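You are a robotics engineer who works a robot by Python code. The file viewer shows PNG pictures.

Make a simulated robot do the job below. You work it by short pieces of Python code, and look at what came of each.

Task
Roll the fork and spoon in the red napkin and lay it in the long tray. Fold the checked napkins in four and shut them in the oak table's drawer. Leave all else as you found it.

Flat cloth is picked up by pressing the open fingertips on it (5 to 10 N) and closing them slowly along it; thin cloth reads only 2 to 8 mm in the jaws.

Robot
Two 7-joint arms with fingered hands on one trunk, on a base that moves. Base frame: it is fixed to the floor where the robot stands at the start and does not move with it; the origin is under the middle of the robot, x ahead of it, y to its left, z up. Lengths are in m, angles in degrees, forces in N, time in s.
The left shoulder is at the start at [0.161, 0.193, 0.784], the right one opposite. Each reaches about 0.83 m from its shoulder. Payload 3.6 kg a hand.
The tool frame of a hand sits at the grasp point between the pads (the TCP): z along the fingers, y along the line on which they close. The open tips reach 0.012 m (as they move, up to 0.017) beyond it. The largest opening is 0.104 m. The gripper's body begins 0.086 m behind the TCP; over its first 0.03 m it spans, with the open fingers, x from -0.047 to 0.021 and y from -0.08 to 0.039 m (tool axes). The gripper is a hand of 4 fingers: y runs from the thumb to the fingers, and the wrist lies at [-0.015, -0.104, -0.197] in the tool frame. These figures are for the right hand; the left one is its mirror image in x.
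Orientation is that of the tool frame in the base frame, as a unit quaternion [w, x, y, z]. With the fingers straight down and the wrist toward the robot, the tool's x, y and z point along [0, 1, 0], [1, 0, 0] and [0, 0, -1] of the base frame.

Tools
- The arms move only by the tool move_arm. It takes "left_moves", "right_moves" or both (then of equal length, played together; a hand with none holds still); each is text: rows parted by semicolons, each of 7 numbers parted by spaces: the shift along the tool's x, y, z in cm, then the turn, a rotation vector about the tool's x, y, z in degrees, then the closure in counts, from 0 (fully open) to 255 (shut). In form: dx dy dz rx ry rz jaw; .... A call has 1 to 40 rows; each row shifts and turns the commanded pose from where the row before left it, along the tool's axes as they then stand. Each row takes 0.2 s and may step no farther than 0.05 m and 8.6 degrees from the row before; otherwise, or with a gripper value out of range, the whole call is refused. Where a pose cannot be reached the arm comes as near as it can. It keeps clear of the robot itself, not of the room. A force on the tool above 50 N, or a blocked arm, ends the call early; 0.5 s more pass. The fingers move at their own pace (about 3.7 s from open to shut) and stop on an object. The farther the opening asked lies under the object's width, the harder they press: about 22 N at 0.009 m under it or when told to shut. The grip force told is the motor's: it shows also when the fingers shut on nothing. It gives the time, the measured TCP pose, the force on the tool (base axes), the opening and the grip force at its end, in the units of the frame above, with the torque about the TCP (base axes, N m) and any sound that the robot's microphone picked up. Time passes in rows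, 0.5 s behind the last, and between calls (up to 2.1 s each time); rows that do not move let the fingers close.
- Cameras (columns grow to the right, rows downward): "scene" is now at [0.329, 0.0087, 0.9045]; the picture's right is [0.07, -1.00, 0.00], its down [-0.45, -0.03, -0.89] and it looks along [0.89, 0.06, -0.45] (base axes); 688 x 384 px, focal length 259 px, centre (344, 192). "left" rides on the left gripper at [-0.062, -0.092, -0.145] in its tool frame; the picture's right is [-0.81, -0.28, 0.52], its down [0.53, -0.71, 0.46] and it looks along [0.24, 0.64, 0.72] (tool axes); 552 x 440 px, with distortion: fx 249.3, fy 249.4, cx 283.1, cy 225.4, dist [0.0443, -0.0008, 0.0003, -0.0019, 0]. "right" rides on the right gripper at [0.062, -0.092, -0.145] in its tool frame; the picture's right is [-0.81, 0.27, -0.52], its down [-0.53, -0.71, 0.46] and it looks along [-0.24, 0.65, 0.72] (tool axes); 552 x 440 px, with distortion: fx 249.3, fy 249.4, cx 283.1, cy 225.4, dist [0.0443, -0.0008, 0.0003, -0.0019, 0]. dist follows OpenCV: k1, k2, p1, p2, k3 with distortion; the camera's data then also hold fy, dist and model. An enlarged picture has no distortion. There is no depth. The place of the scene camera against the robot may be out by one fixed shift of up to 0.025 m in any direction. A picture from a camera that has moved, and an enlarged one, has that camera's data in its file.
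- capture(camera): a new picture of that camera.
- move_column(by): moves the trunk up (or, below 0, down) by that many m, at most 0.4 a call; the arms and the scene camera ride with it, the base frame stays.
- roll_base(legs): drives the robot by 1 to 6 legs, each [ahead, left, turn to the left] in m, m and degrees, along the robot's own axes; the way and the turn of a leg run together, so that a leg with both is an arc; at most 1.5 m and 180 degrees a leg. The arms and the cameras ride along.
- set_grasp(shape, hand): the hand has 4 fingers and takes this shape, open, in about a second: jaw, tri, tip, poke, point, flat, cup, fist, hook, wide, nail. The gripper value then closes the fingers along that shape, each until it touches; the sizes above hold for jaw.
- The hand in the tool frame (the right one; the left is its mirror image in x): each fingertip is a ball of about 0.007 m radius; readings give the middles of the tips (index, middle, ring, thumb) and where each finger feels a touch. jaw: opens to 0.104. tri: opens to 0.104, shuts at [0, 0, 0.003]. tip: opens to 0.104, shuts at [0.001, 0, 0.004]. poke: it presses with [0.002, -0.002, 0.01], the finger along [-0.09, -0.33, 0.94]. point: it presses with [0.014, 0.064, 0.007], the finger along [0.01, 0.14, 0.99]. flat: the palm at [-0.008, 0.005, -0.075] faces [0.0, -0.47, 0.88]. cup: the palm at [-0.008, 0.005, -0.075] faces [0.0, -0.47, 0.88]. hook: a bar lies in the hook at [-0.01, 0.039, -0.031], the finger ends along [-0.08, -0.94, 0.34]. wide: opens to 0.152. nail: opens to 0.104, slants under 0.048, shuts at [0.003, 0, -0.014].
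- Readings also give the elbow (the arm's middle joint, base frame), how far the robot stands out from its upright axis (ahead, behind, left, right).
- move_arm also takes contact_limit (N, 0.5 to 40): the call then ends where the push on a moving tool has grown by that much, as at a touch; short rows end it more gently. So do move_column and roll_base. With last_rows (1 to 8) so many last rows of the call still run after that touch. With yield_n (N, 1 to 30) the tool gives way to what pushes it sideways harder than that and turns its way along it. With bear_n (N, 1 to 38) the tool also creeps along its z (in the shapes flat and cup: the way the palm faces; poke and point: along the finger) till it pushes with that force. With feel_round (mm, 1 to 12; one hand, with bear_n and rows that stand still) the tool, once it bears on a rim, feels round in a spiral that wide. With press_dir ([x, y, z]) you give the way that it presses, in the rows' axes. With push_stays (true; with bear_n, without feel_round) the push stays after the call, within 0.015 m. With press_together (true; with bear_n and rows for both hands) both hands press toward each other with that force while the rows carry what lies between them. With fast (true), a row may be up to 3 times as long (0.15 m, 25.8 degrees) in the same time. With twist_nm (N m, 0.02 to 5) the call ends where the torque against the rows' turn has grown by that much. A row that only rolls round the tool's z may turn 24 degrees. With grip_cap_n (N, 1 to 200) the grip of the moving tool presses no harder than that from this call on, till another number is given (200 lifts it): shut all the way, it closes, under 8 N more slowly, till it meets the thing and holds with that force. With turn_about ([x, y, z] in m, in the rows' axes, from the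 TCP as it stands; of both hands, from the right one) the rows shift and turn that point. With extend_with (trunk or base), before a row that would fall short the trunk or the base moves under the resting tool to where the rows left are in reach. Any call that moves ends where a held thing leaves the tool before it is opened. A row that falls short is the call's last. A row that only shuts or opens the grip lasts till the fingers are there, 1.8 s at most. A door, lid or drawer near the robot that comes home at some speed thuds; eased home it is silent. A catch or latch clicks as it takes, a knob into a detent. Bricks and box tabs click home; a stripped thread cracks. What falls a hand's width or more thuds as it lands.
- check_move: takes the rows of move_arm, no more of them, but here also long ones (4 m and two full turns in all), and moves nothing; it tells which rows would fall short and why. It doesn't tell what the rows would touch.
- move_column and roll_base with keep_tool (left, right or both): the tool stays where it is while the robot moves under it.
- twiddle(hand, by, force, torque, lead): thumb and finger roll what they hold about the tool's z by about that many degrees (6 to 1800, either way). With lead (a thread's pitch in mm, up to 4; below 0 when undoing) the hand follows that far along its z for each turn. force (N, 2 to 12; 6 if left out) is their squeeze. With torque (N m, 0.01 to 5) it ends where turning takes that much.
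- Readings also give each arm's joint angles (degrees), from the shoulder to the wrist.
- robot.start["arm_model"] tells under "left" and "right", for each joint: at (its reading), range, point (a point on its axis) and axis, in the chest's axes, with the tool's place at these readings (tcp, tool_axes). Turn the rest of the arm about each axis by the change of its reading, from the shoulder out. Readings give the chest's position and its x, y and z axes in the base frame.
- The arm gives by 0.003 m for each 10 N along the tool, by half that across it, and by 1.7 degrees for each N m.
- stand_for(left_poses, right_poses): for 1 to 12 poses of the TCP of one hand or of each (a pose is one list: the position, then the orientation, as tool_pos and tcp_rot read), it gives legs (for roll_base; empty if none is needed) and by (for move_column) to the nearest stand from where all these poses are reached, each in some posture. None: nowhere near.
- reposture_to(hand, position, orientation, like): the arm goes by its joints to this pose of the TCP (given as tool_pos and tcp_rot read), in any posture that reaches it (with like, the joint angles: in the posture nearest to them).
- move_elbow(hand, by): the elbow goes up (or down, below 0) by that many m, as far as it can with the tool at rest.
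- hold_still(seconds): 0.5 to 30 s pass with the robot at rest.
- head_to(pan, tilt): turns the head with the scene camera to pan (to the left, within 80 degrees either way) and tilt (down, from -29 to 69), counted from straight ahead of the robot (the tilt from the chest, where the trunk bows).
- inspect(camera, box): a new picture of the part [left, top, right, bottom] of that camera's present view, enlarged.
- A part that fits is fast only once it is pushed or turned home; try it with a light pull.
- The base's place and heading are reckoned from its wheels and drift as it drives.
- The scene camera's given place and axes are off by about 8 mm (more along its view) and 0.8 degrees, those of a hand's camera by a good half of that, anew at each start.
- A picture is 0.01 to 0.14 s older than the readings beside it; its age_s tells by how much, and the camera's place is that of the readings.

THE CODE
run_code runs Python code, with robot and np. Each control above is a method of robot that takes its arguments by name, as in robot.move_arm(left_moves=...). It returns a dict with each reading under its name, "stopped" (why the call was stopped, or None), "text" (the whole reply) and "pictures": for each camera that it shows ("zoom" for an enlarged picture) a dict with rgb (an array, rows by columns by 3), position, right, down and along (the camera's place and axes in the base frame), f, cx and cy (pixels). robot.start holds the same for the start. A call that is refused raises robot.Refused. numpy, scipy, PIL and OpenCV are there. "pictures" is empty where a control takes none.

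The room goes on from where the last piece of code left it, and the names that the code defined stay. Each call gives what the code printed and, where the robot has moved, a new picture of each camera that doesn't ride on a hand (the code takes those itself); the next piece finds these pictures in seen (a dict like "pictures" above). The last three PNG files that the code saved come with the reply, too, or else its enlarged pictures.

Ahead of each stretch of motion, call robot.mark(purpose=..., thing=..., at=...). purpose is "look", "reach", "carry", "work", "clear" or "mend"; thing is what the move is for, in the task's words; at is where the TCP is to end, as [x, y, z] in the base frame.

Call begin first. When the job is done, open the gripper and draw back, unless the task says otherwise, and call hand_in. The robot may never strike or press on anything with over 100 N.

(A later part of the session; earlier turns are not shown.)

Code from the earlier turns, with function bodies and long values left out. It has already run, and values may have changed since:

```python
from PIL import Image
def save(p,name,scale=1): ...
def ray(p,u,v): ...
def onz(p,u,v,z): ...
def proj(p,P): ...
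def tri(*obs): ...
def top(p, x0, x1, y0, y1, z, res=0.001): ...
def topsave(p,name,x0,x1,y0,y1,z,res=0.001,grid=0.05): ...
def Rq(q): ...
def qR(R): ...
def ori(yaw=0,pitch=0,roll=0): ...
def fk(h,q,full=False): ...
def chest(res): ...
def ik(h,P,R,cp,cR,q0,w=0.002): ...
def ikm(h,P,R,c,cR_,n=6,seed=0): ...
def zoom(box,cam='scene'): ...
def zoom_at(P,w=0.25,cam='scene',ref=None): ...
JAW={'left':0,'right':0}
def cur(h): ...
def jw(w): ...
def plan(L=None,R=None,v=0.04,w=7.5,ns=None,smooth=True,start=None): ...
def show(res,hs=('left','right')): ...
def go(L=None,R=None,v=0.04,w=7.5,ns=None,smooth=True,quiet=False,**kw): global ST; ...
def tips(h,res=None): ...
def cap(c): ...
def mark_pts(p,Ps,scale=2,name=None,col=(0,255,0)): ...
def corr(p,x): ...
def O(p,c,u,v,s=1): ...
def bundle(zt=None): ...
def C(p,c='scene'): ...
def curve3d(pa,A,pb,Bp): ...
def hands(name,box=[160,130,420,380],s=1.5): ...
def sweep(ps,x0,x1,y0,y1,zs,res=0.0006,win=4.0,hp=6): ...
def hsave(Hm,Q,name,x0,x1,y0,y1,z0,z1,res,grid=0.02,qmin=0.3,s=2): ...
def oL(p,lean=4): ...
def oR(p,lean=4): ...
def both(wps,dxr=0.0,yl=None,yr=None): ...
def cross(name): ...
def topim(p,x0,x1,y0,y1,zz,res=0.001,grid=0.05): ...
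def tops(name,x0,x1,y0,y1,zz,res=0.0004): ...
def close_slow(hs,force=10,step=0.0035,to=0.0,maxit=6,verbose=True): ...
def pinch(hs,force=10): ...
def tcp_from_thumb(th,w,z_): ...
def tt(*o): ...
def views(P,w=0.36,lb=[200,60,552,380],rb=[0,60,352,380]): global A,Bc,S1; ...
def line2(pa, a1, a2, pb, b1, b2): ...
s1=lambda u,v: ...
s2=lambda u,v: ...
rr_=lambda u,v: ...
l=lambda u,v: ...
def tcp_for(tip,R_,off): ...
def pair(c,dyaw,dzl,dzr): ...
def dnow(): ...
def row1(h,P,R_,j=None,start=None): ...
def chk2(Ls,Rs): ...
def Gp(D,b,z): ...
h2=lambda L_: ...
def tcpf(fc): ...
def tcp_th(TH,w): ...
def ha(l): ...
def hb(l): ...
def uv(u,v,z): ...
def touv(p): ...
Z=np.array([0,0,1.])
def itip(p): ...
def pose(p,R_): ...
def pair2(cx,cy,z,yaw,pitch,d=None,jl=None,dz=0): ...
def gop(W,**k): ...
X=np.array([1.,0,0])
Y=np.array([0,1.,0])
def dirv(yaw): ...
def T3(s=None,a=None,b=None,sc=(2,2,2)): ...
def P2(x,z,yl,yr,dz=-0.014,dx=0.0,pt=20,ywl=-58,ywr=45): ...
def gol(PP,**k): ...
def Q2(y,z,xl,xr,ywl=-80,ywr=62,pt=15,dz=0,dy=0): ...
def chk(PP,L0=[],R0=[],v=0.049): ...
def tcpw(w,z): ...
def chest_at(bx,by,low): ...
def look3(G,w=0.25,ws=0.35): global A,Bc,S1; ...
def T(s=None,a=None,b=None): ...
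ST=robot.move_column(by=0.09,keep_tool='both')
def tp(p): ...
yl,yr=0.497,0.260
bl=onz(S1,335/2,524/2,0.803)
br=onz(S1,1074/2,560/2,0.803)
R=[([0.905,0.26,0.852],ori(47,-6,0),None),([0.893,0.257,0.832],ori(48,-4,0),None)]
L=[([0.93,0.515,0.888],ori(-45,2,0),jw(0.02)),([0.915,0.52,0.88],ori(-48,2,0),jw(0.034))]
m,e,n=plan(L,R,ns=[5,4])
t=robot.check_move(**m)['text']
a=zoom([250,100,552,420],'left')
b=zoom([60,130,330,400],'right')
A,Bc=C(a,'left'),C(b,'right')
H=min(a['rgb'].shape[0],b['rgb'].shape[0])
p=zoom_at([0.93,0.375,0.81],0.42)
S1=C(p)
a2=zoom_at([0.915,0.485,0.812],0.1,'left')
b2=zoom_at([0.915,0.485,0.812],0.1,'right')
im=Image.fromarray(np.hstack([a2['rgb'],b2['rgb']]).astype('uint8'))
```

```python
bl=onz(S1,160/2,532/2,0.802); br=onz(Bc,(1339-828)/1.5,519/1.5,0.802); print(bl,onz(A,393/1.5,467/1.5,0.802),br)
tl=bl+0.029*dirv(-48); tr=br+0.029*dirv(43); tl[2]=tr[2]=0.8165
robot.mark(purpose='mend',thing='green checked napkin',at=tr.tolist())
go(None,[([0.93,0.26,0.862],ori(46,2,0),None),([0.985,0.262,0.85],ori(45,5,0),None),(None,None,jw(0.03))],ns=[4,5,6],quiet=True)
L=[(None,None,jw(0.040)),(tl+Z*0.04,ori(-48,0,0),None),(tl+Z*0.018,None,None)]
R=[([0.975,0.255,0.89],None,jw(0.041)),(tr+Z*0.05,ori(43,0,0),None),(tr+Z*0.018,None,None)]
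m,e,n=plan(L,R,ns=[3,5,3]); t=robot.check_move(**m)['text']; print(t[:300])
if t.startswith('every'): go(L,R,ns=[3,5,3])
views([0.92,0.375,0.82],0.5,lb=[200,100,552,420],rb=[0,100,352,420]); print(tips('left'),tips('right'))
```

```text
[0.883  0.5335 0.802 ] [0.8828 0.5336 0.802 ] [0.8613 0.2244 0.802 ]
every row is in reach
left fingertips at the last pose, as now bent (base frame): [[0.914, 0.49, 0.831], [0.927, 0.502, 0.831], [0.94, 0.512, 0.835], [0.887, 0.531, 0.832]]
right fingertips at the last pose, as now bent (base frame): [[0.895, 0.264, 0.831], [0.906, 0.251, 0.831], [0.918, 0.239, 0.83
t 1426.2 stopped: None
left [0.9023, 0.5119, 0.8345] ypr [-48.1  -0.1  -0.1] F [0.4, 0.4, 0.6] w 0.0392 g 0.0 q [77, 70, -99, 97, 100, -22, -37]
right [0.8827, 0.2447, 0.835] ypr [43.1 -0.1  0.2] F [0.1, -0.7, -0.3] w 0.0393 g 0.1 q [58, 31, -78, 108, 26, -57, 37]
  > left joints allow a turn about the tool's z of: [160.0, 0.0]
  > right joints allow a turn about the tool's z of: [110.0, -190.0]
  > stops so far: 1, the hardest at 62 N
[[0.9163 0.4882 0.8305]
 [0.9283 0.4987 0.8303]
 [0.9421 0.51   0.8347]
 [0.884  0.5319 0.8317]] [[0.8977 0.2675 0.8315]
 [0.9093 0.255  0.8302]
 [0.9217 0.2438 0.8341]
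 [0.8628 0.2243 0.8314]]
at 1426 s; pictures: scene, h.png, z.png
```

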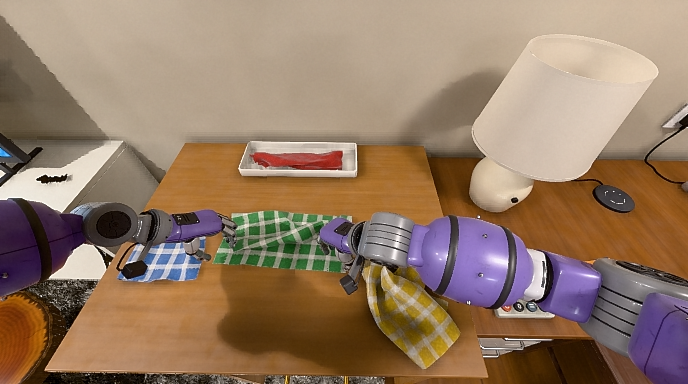

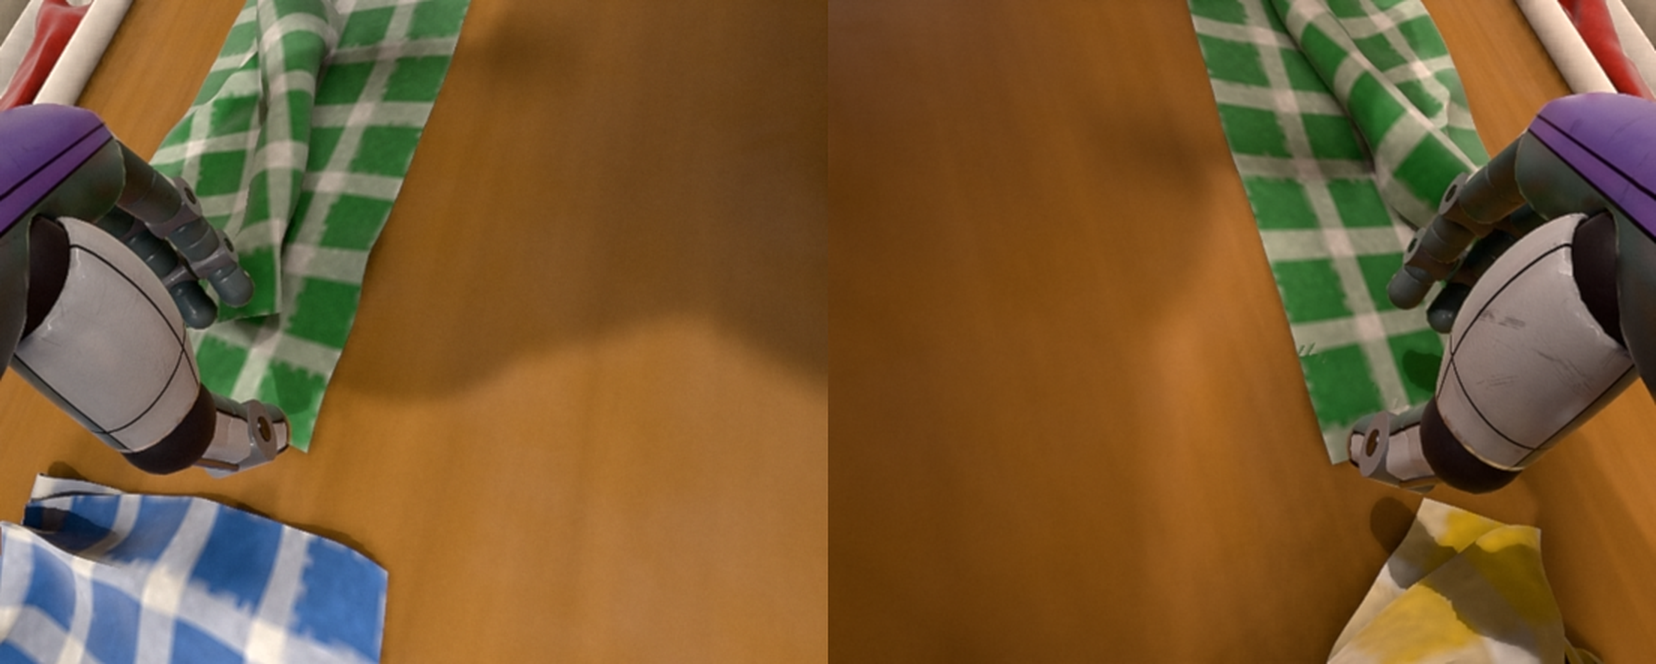

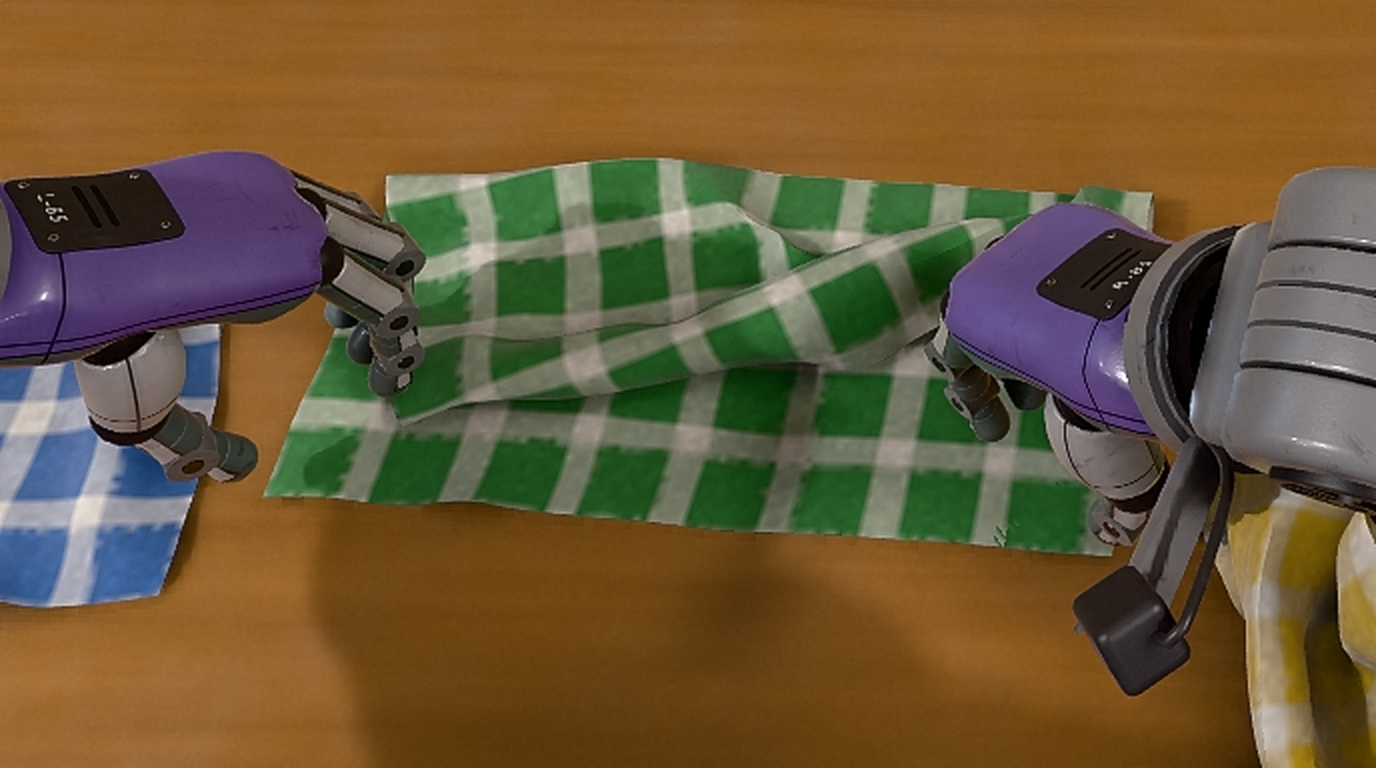

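```python
yw=-68; th=bl+0.007*dirv(-48); tl=th+0.027*dirv(yw); tl[2]=0.8165
tr=br+0.031*dirv(43); tr[2]=0.8165
L=[(tl+Z*0.012-0.025*X,ori(yw,0,0),None),(tl-0.02*X,None,None),(tl,None,None)]
R=[(tr+Z*0.012,None,None),(tr+Z*0.005,None,None),(tr,None,None)]
go(L,R,ns=[4,2,4],quiet=True)
views([0.92,0.375,0.82],0.5,lb=[200,100,552,420],rb=[0,100,352,420]); print(tips('left'),tips('right'))
```

```text
[[0.9029 0.4761 0.8128]
 [0.9177 0.482  0.8126]
 [0.9345 0.488  0.817 ]
 [0.8872 0.5281 0.8134]] [[0.8991 0.2686 0.8132]
 [0.9108 0.2561 0.812 ]
 [0.9231 0.2449 0.8158]
 [0.8642 0.2254 0.8131]]
at 1429 s; pictures: scene, h.png, z.png
```

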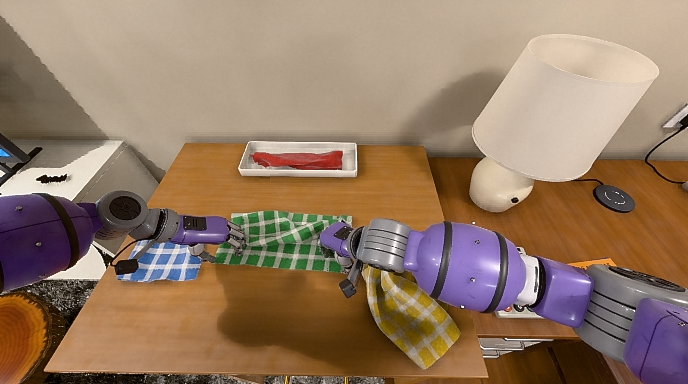

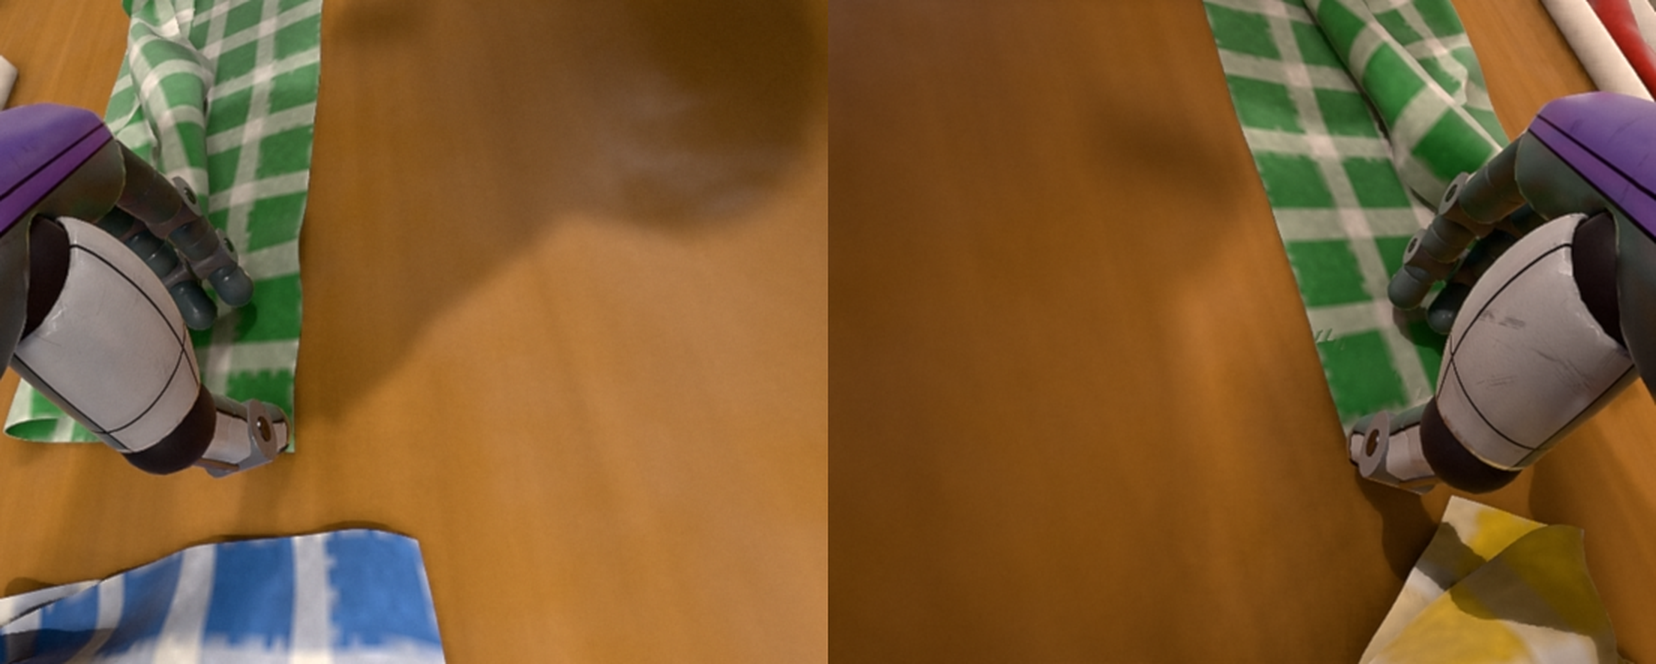

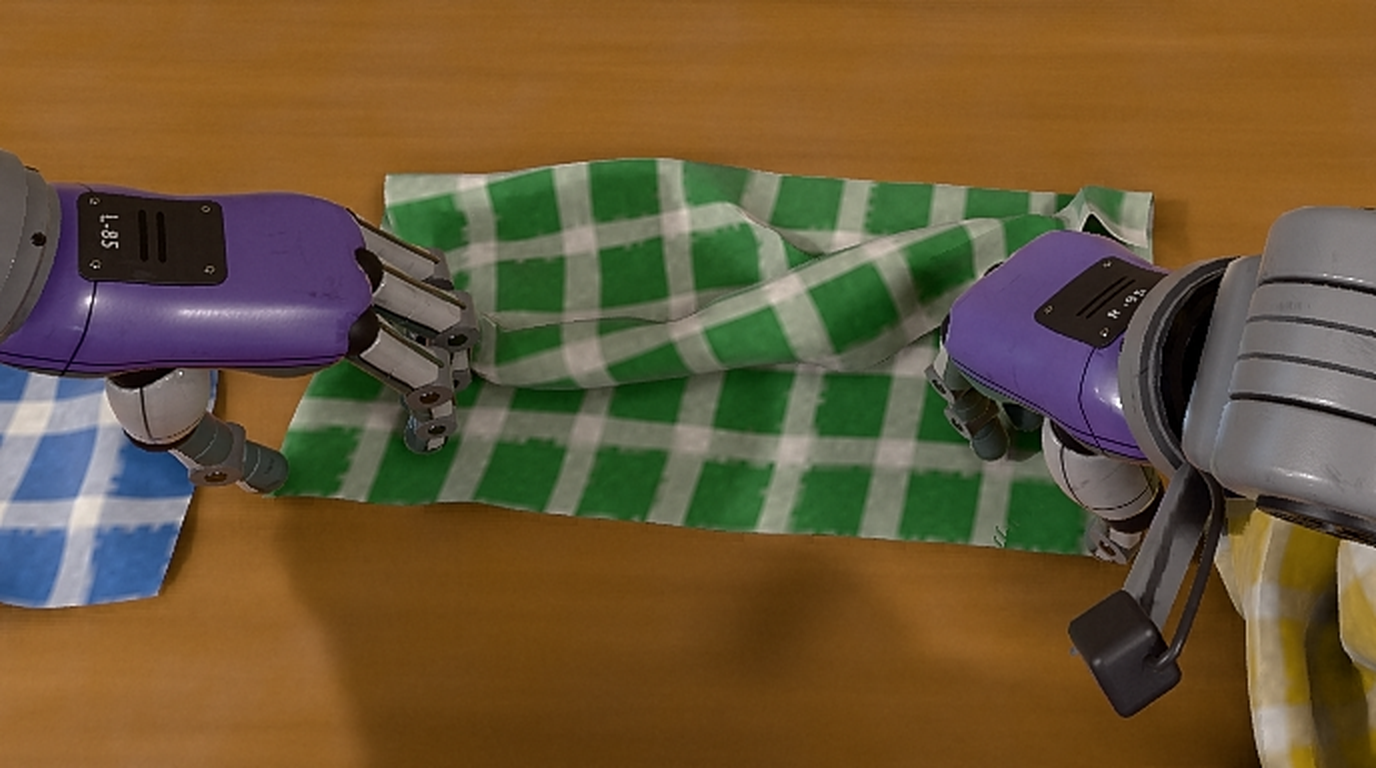

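```python
pinch(['left','right'],7)
pl,_=cur('left'); pr,_=cur('right')
go([(pl+Z*0.011,None)],[(pr+Z*0.011,None)],ns=[4],grip_cap_n=20,quiet=True)
go([(pl+Z*0.035-0.005*Y,None)],[(pr+Z*0.035+0.003*Y,None)],ns=[3])
print(ST['left_fingertips'],ST['right_fingertips'])
views([0.92,0.375,0.82],0.5,lb=[200,100,552,420],rb=[0,100,352,420])
```

```text
t 1435.4 stopped: stopped in row 3 (left hand): the held thing left the tool; the commanded pose is now the measured one
left [0.899, 0.5018, 0.8125] ypr [-67.7   0.7  -0. ] F [0.8, -0.6, 3.6] w 0.0 g 0.0 q [71, 65, -92, 86, 120, -34, -75]
right [0.8848, 0.2477, 0.8122] ypr [43.2  0.5  0.3] F [0.3, -0.4, 0.4] w 0.0056 g 22.1 q [56, 30, -78, 104, 24, -53, 36]
  > left_mean force: [0.47, -1.22, 4.4]
  > right_mean force: [0.33, 1.11, 5.26]
  > left joints allow a turn about the tool's z of: [140.0, -20.0]
  > right joints allow a turn about the tool's z of: [120.0, -190.0]
  > stops so far: 1, the hardest at 62 N
  > stopped in row 3 (left hand): the held thing left the tool; the commanded pose is now the measured one
[[-0.0058, 0.0069, 0.0038], [0.0103, 0.0056, 0.0039], [0.0285, 0.002, 0.0002], [0.0004, -0.0056, 0.0035]]
[[0.0069, 0.0098, 0.0037], [-0.0106, 0.0092, 0.0031], [-0.028, 0.0058, 0.0003], [0.0017, -0.0034, 0.0002]]
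t 1437.8 stopped: None
left [0.8983, 0.4968, 0.8473] ypr [-67.7   0.5   0. ] F [0.1, 0.3, 0.1] w 0.0 g 3.0 q [75, 68, -92, 93, 116, -36, -67]
right [0.8848, 0.2509, 0.847] ypr [43.2  0.4  0.3] F [-0.1, -0.8, -0.3] w 0.0034 g 20.1 q [58, 31, -76, 109, 26, -58, 36]
  > left joints allow a turn about the tool's z of: [140.0, -10.0]
  > right joints allow a turn about the tool's z of: [110.0, -200.0]
  > stops so far: 1, the hardest at 62 N
[[-0.0066, 0.0055, 0.0049], [0.0124, 0.0015, 0.0048], [0.0281, 0.0042, -0.0007], [0.0013, -0.0011, 0.0009]] [[0.0047, 0.01, 0.004], [-0.0115, 0.0071, 0.0024], [-0.0276, 0.0038, 0.0003], [0.0005, -0.0019, 0.0002]]
at 1438 s; pictures: scene, h.png, z.png
```

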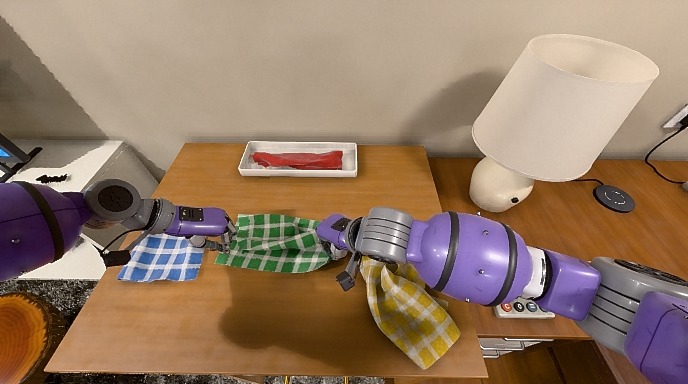

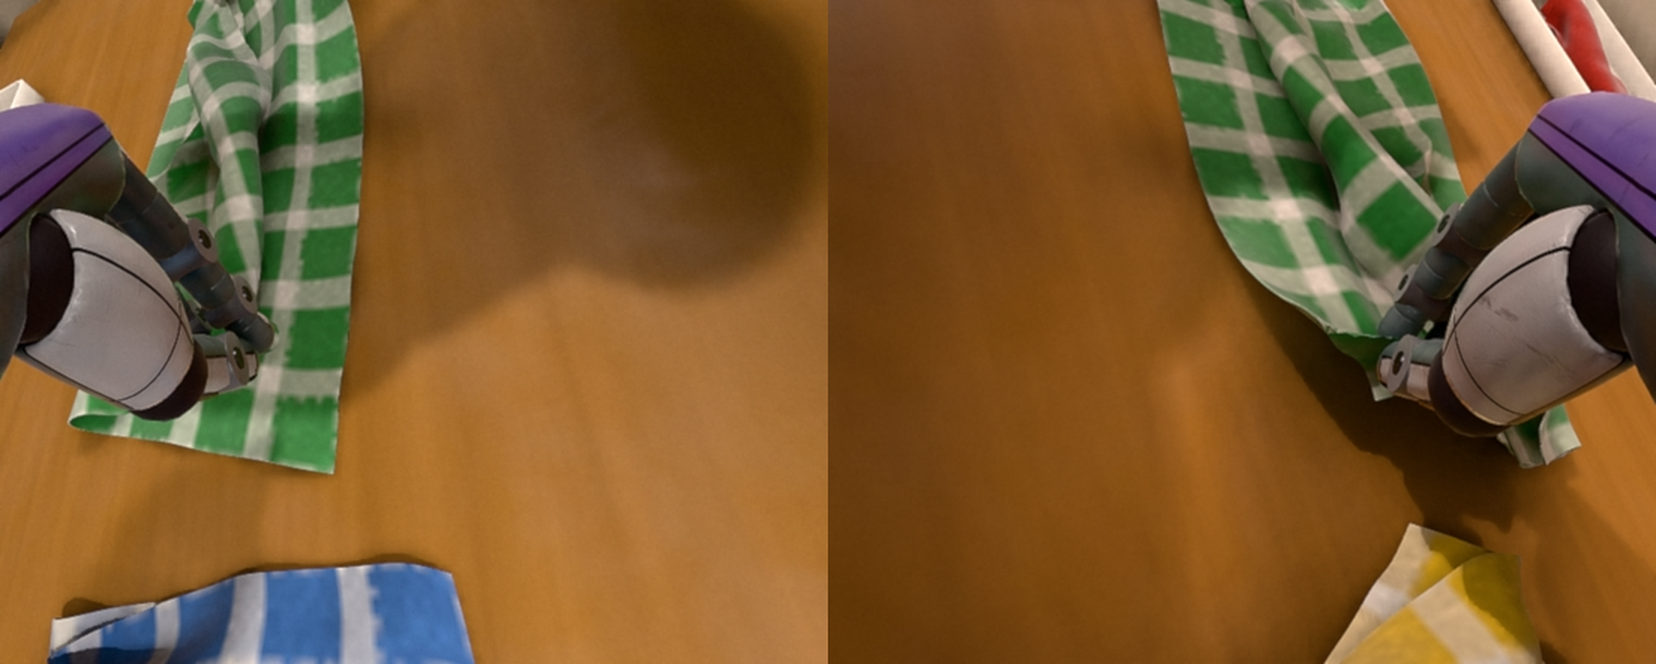

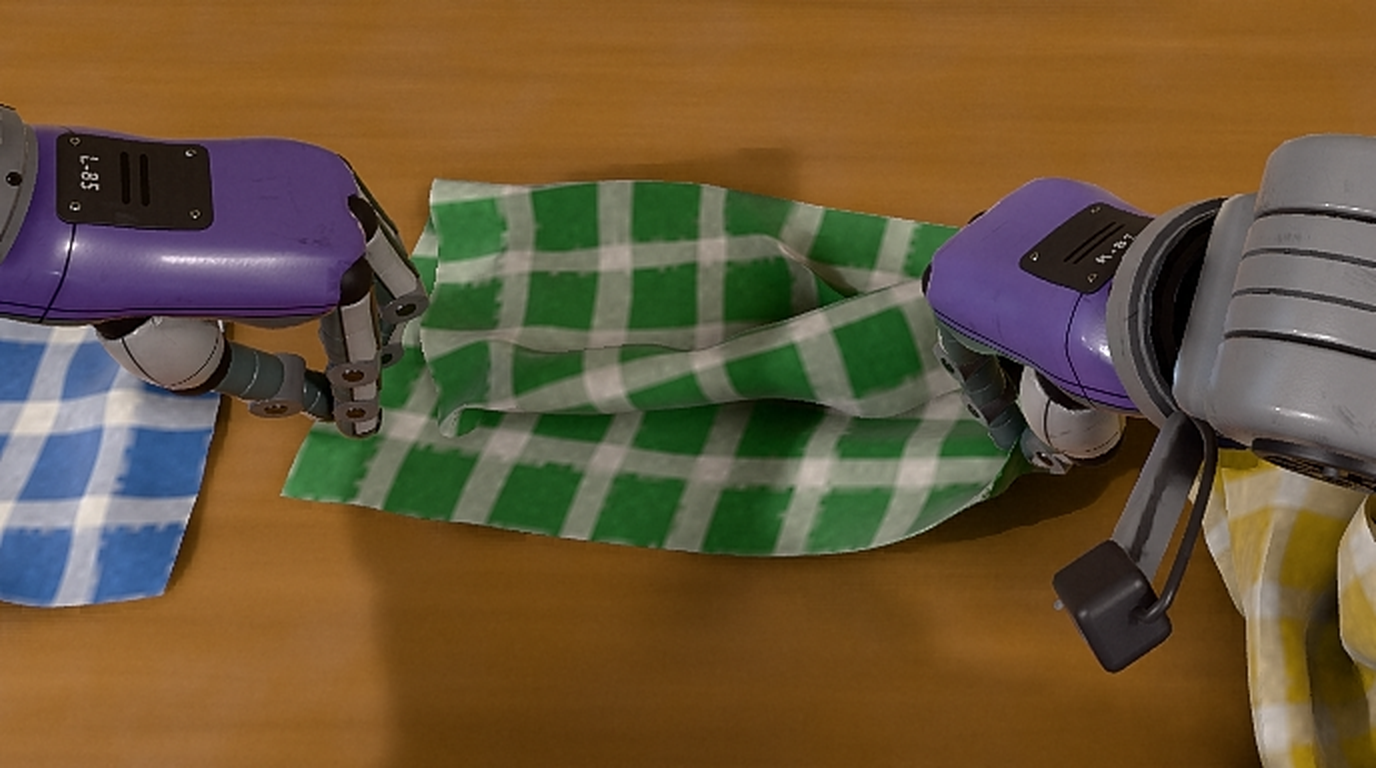

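```python
bl=(onz(S1,281/2,495/2,0.802)+onz(A,333/1.5,474/1.5,0.802))/2; print(bl)
yw=-62; th=bl+0.008*dirv(-52); tl=th+0.027*dirv(yw); tl[2]=0.8165
robot.mark(purpose='mend',thing='green checked napkin',at=tl.tolist())
pr,_=cur('right')
L=[(tl+Z*0.028-0.022*X,ori(yw,0,0),jw(0.041)),(tl-0.02*X,None,None),(tl,None,None)]
R=[(pr+0.012*Y-0.008*Z,None,None),(pr+0.022*Y-0.014*Z,None,None),(None,None,None)]
go(L,R,ns=[9,3,4],quiet=True)
views([0.92,0.375,0.82],0.5,lb=[200,100,552,420],rb=[0,100,352,420]); print(tips('left'),ST['left_gripper_width'])
```

```text
[0.8834 0.529  0.802 ]
[[0.9092 0.4711 0.8119]
 [0.9243 0.4785 0.8122]
 [0.9398 0.487  0.816 ]
 [0.8875 0.5235 0.8128]] 0.0403
at 1442 s; pictures: scene, h.png, z.png
```

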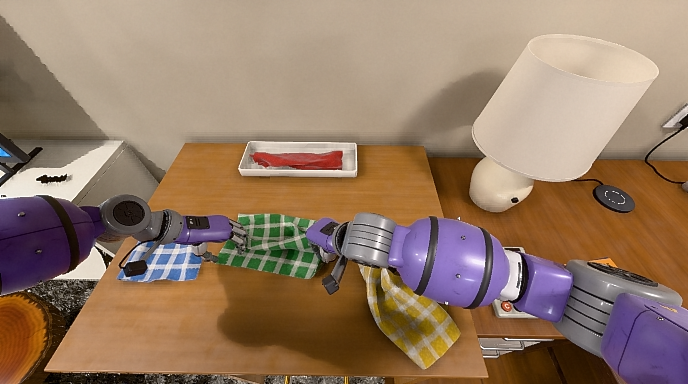

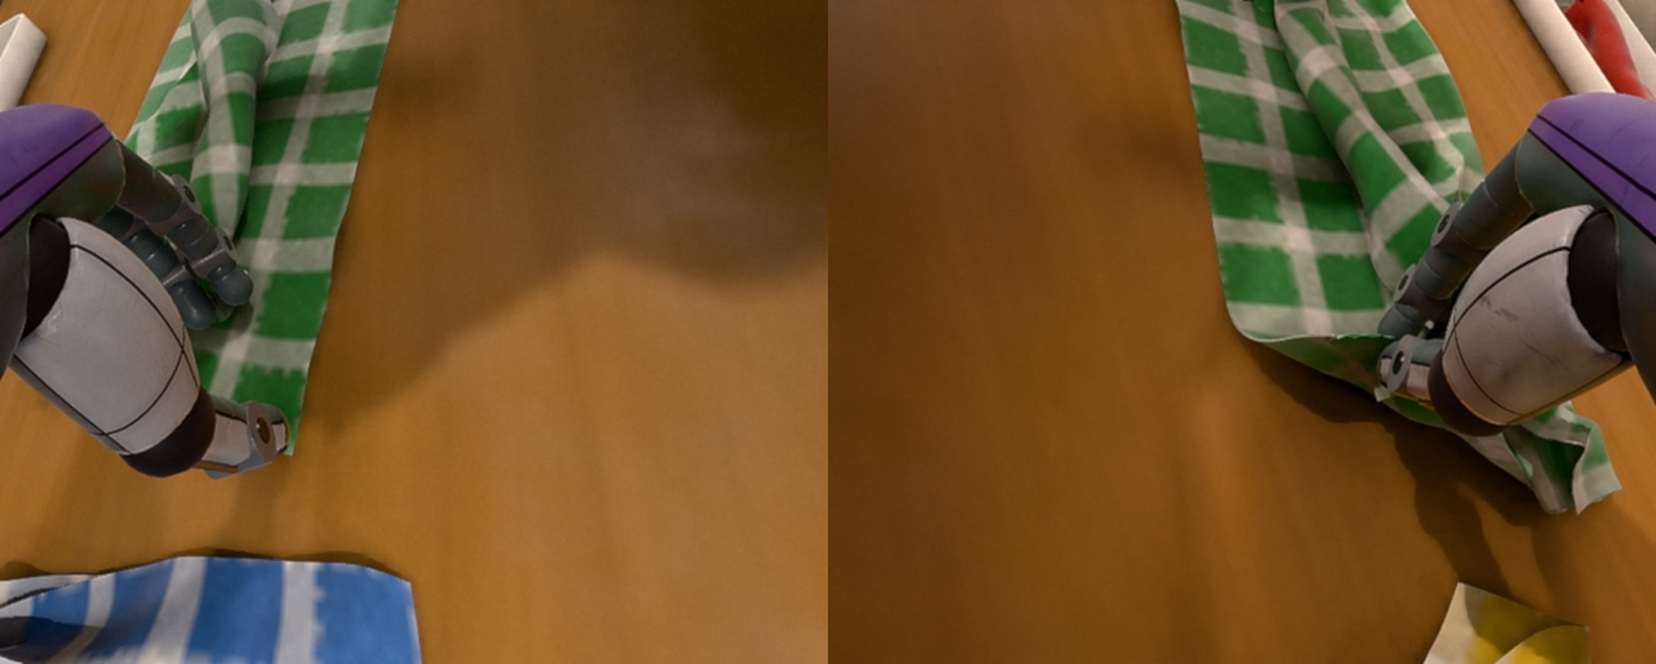

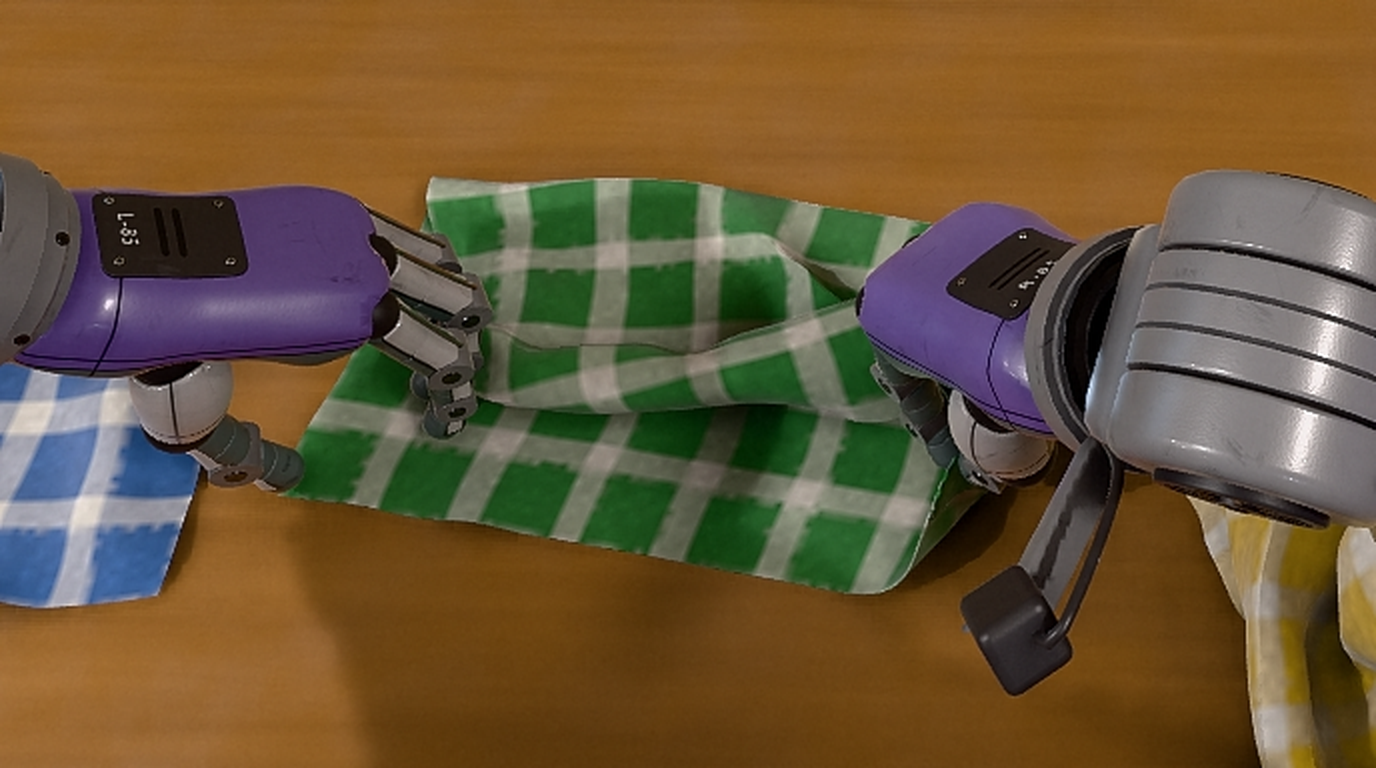

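```python
pinch(['left'],7)
pl,_=cur('left')
go([(pl+Z*0.011,None)],None,ns=[4],grip_cap_n=20,quiet=True)
go([(pl+Z*0.028,None)],None,ns=[2])
print(ST['left_fingertips'])
views([0.92,0.375,0.82],0.5,lb=[200,100,552,420],rb=[0,100,352,420])
```

```text
t 1451.9 stopped: None
left [0.9032, 0.498, 0.8119] ypr [-62.    0.4   0.1] F [1.4, 0.6, 5.1] w 0.0 g 21.9 q [72, 65, -93, 89, 116, -30, -65]
  > left_mean force: [1.37, 0.66, 5.08]
  > right_mean force: [-0.04, -0.76, -0.12]
  > left joints allow a turn about the tool's z of: [140.0, -10.0]
  > stops so far: 1, the hardest at 62 N
[[-0.0078, 0.0016, 0.0036], [0.0129, 0.0004, 0.0029], [0.0278, 0.0001, -0.0003], [0.0023, 0.0027, 0.0026]]
t 1454.0 stopped: None
left [0.9028, 0.4979, 0.8396] ypr [-62.    0.4   0. ] F [0.6, 0.4, 0.3] w 0.0 g 2.9 q [75, 68, -93, 93, 113, -32, -60]
  > left joints allow a turn about the tool's z of: [150.0, -10.0]
  > stops so far: 1, the hardest at 62 N
[[-0.0084, 0.0021, 0.0031], [0.0121, 0.0032, 0.0043], [0.0269, 0.0037, 0.0], [0.0021, -0.0023, 0.0005]]
at 1455 s; pictures: scene, h.png, z.png
```

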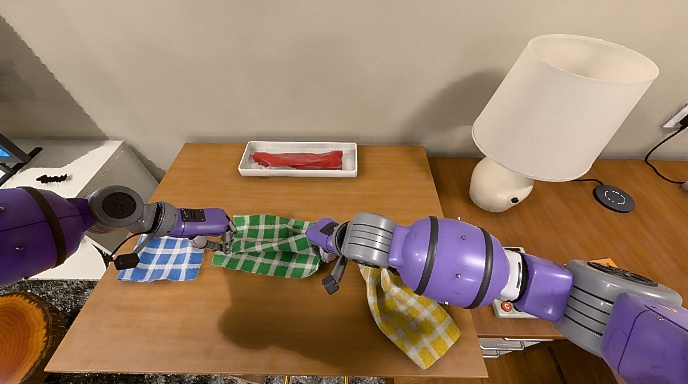

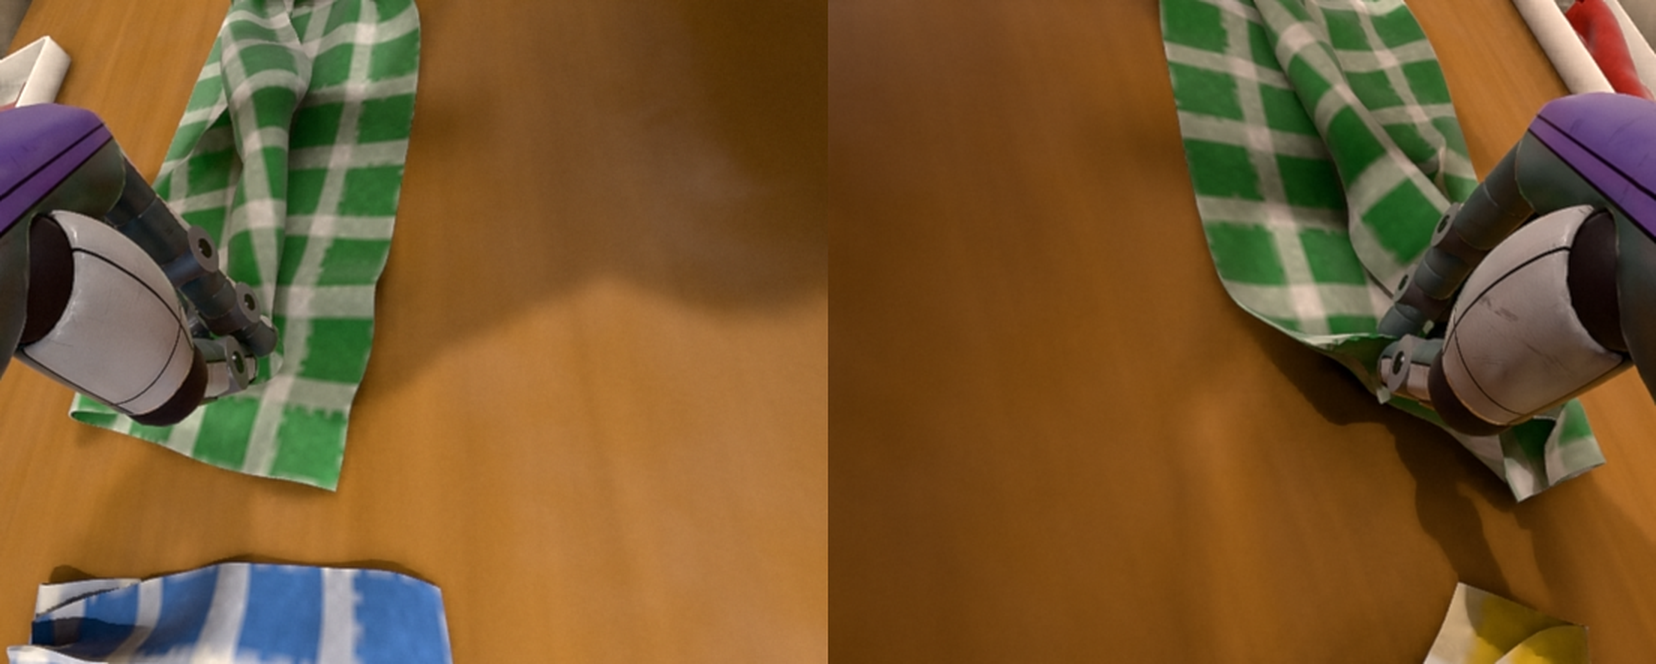

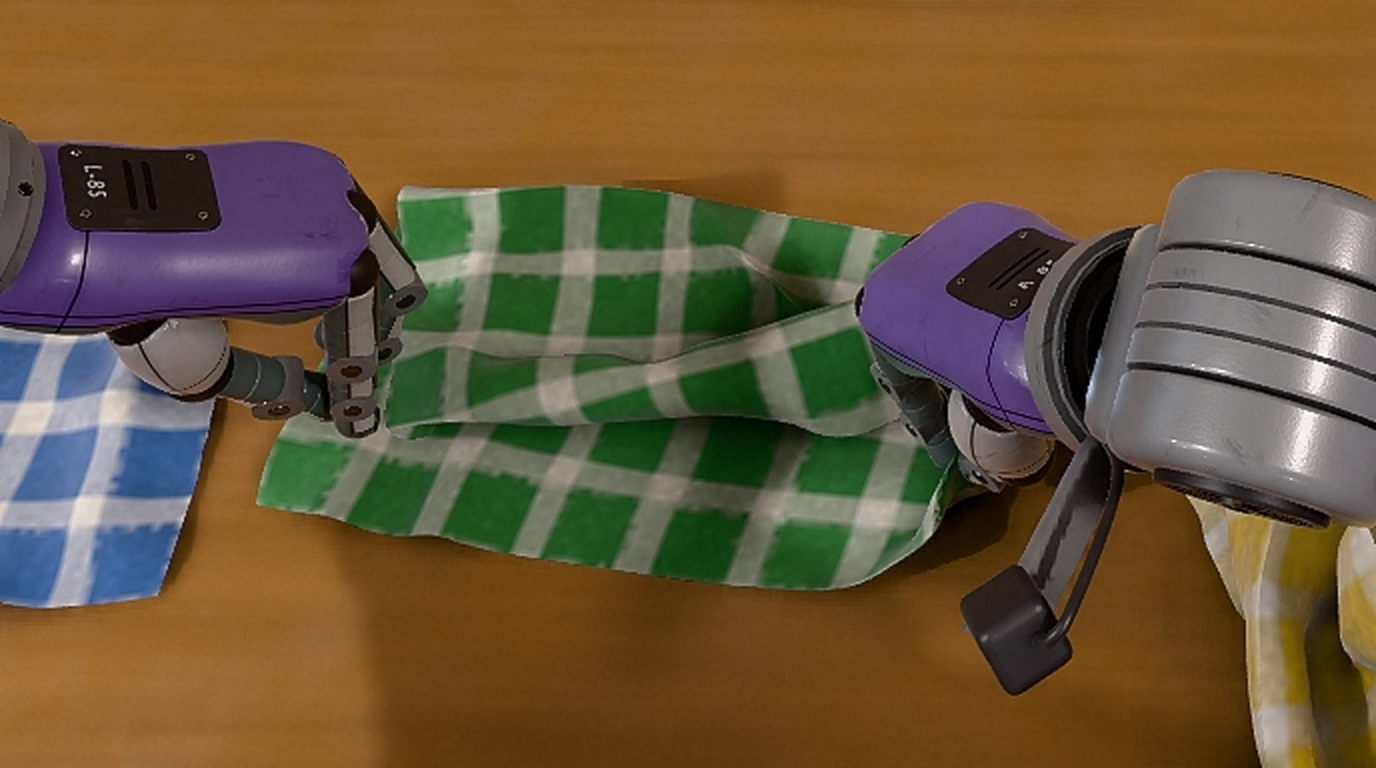

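```python
bl=(onz(S1,257/2,504/2,0.802)+onz(A,336/1.5,490/1.5,0.802))/2; print(bl)
print('loop',T((390,432),(268,378)))
yw=-60; th=bl+0.013*dirv(-52); tl=th+0.0275*dirv(yw); tl[2]=0.817
robot.mark(purpose='mend',thing='green checked napkin',at=tl.tolist())
L=[(tl+Z*0.024-0.024*X,ori(yw,2.5,0),jw(0.042)),(tl-0.022*X,None,None),(tl+0.004*X,None,None),(tl,None,None)]
go(L,None,ns=[9,3,4,1],quiet=True)
r=go([(None,None)],None,ns=[5],bear_n=8,grip_cap_n=200)
views([0.92,0.47,0.82],0.25,lb=[200,160,452,390],rb=[0,0,252,230]); print(tips('left'),ST['left_gripper_width'])
```

```text
[0.8798 0.535  0.802 ]
loop ([0.9102, 0.4953, 0.8016], [0.0014, 0.0014])
t 1460.0 stopped: None
left [0.9027, 0.5014, 0.813] ypr [-60.    2.3  -0. ] F [-0.6, 1.2, 8.9] w 0.0421 g 0.0 q [68, 66, -89, 89, 118, -29, -67]
  > left_mean force: [-0.24, 0.76, 5.63]
  > right_mean force: [-0.02, -0.77, -0.14]
  > left joints allow a turn about the tool's z of: [140.0, -10.0]
  > stops so far: 1, the hardest at 62 N
[[0.9115 0.4746 0.8103]
 [0.9265 0.4823 0.81  ]
 [0.9411 0.4898 0.8139]
 [0.8883 0.5267 0.8095]] 0.0421
at 1460 s; pictures: scene, h.png, z.png
```

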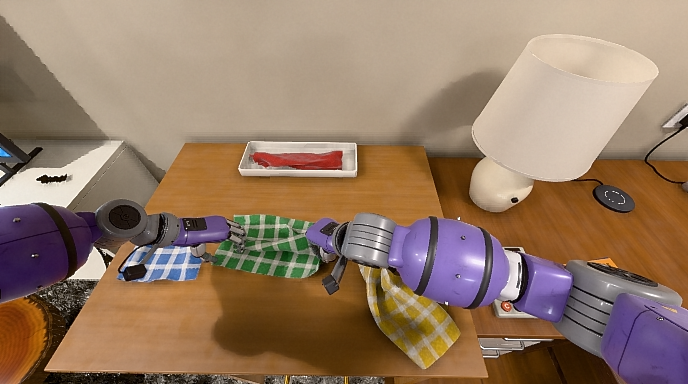

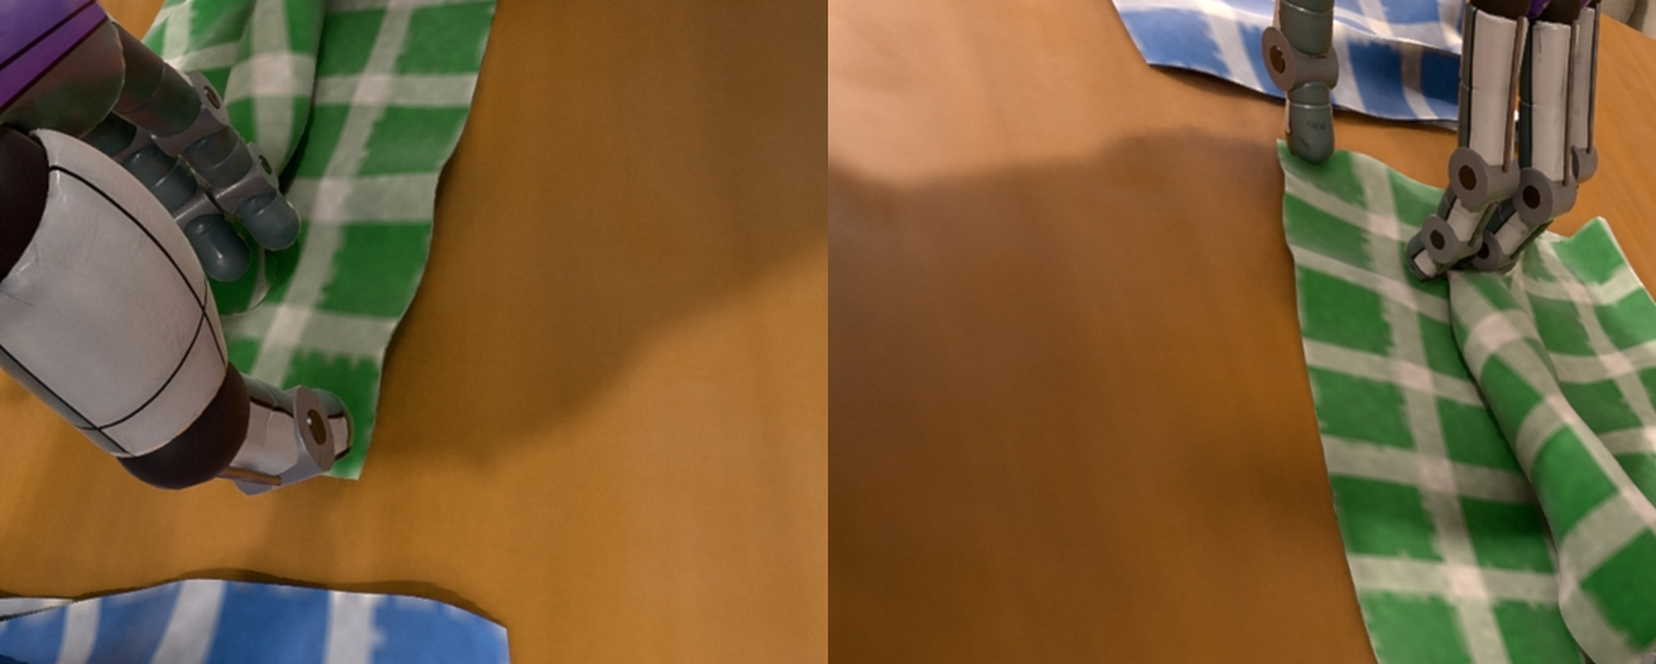

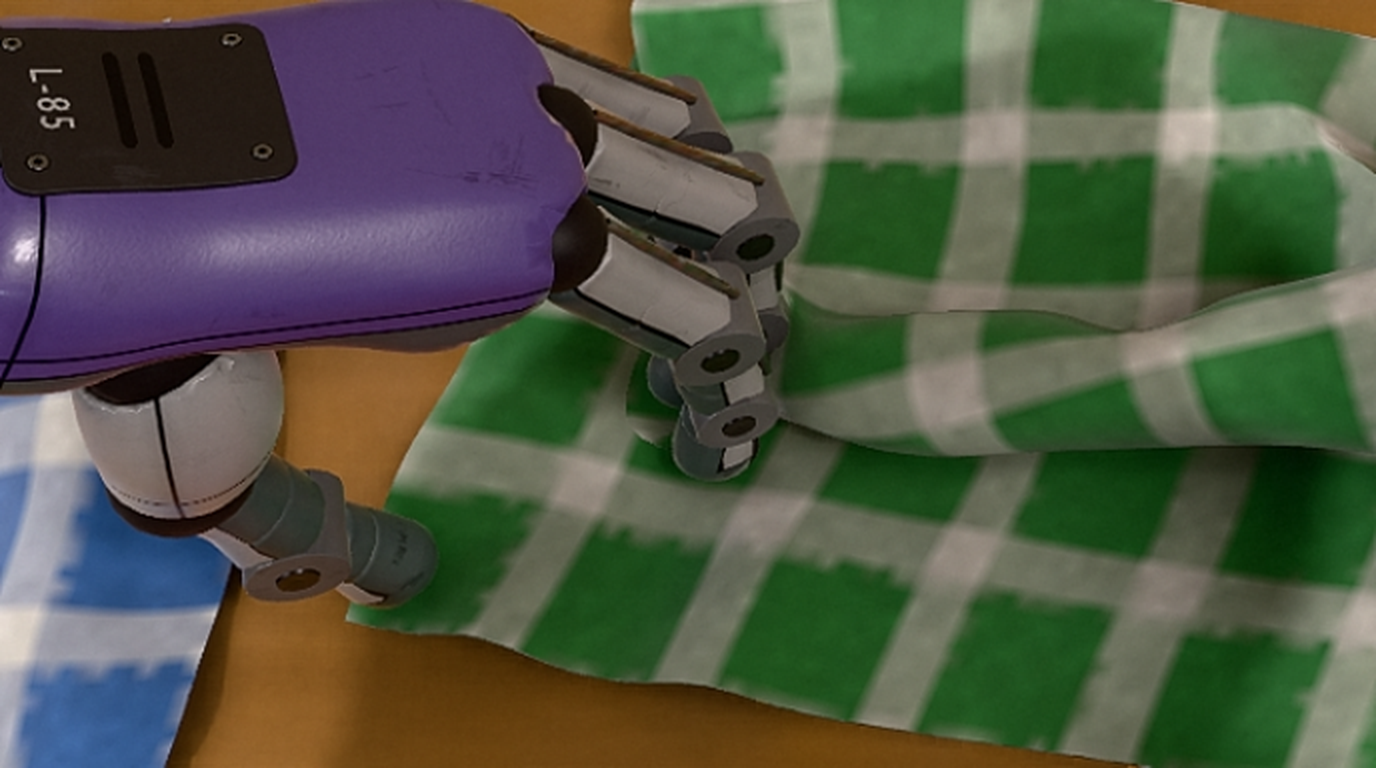

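```python
yw=-84; th=np.array([0.8875,0.5265,0]); tl=th+0.028*dirv(yw); tl[2]=0.8165
pl,_=cur('left')
go([(pl+Z*0.008,None,None),(tl+Z*0.004,ori(yw,2,0),None),(tl,None,None)],None,ns=[2,4,1],quiet=True)
r=go([(None,None)],None,ns=[5],bear_n=8,grip_cap_n=200)
views([0.92,0.47,0.82],0.25,lb=[200,160,452,390],rb=[0,0,252,230]); print(tips('left'),ST['left_gripper_width'],ST.get('left_touch'))
```

```text
t 1462.9 stopped: None
left [0.8901, 0.4982, 0.8129] ypr [-83.9   2.1  -0.2] F [-0.6, 1.8, 8.1] w 0.0427 g 0.1 q [67, 61, -83, 80, 122, -50, -91]
  > left_mean force: [-0.26, 1.33, 6.87]
  > right_mean force: [-0.01, -0.7, -0.31]
  > left joints allow a turn about the tool's z of: [120.0, -30.0]
  > stops so far: 1, the hardest at 62 N
[[0.8872 0.4701 0.8101]
 [0.904  0.4711 0.8098]
 [0.9204 0.472  0.8136]
 [0.8864 0.5277 0.8096]] 0.0427 None
at 1463 s; pictures: scene, h.png, z.png
```

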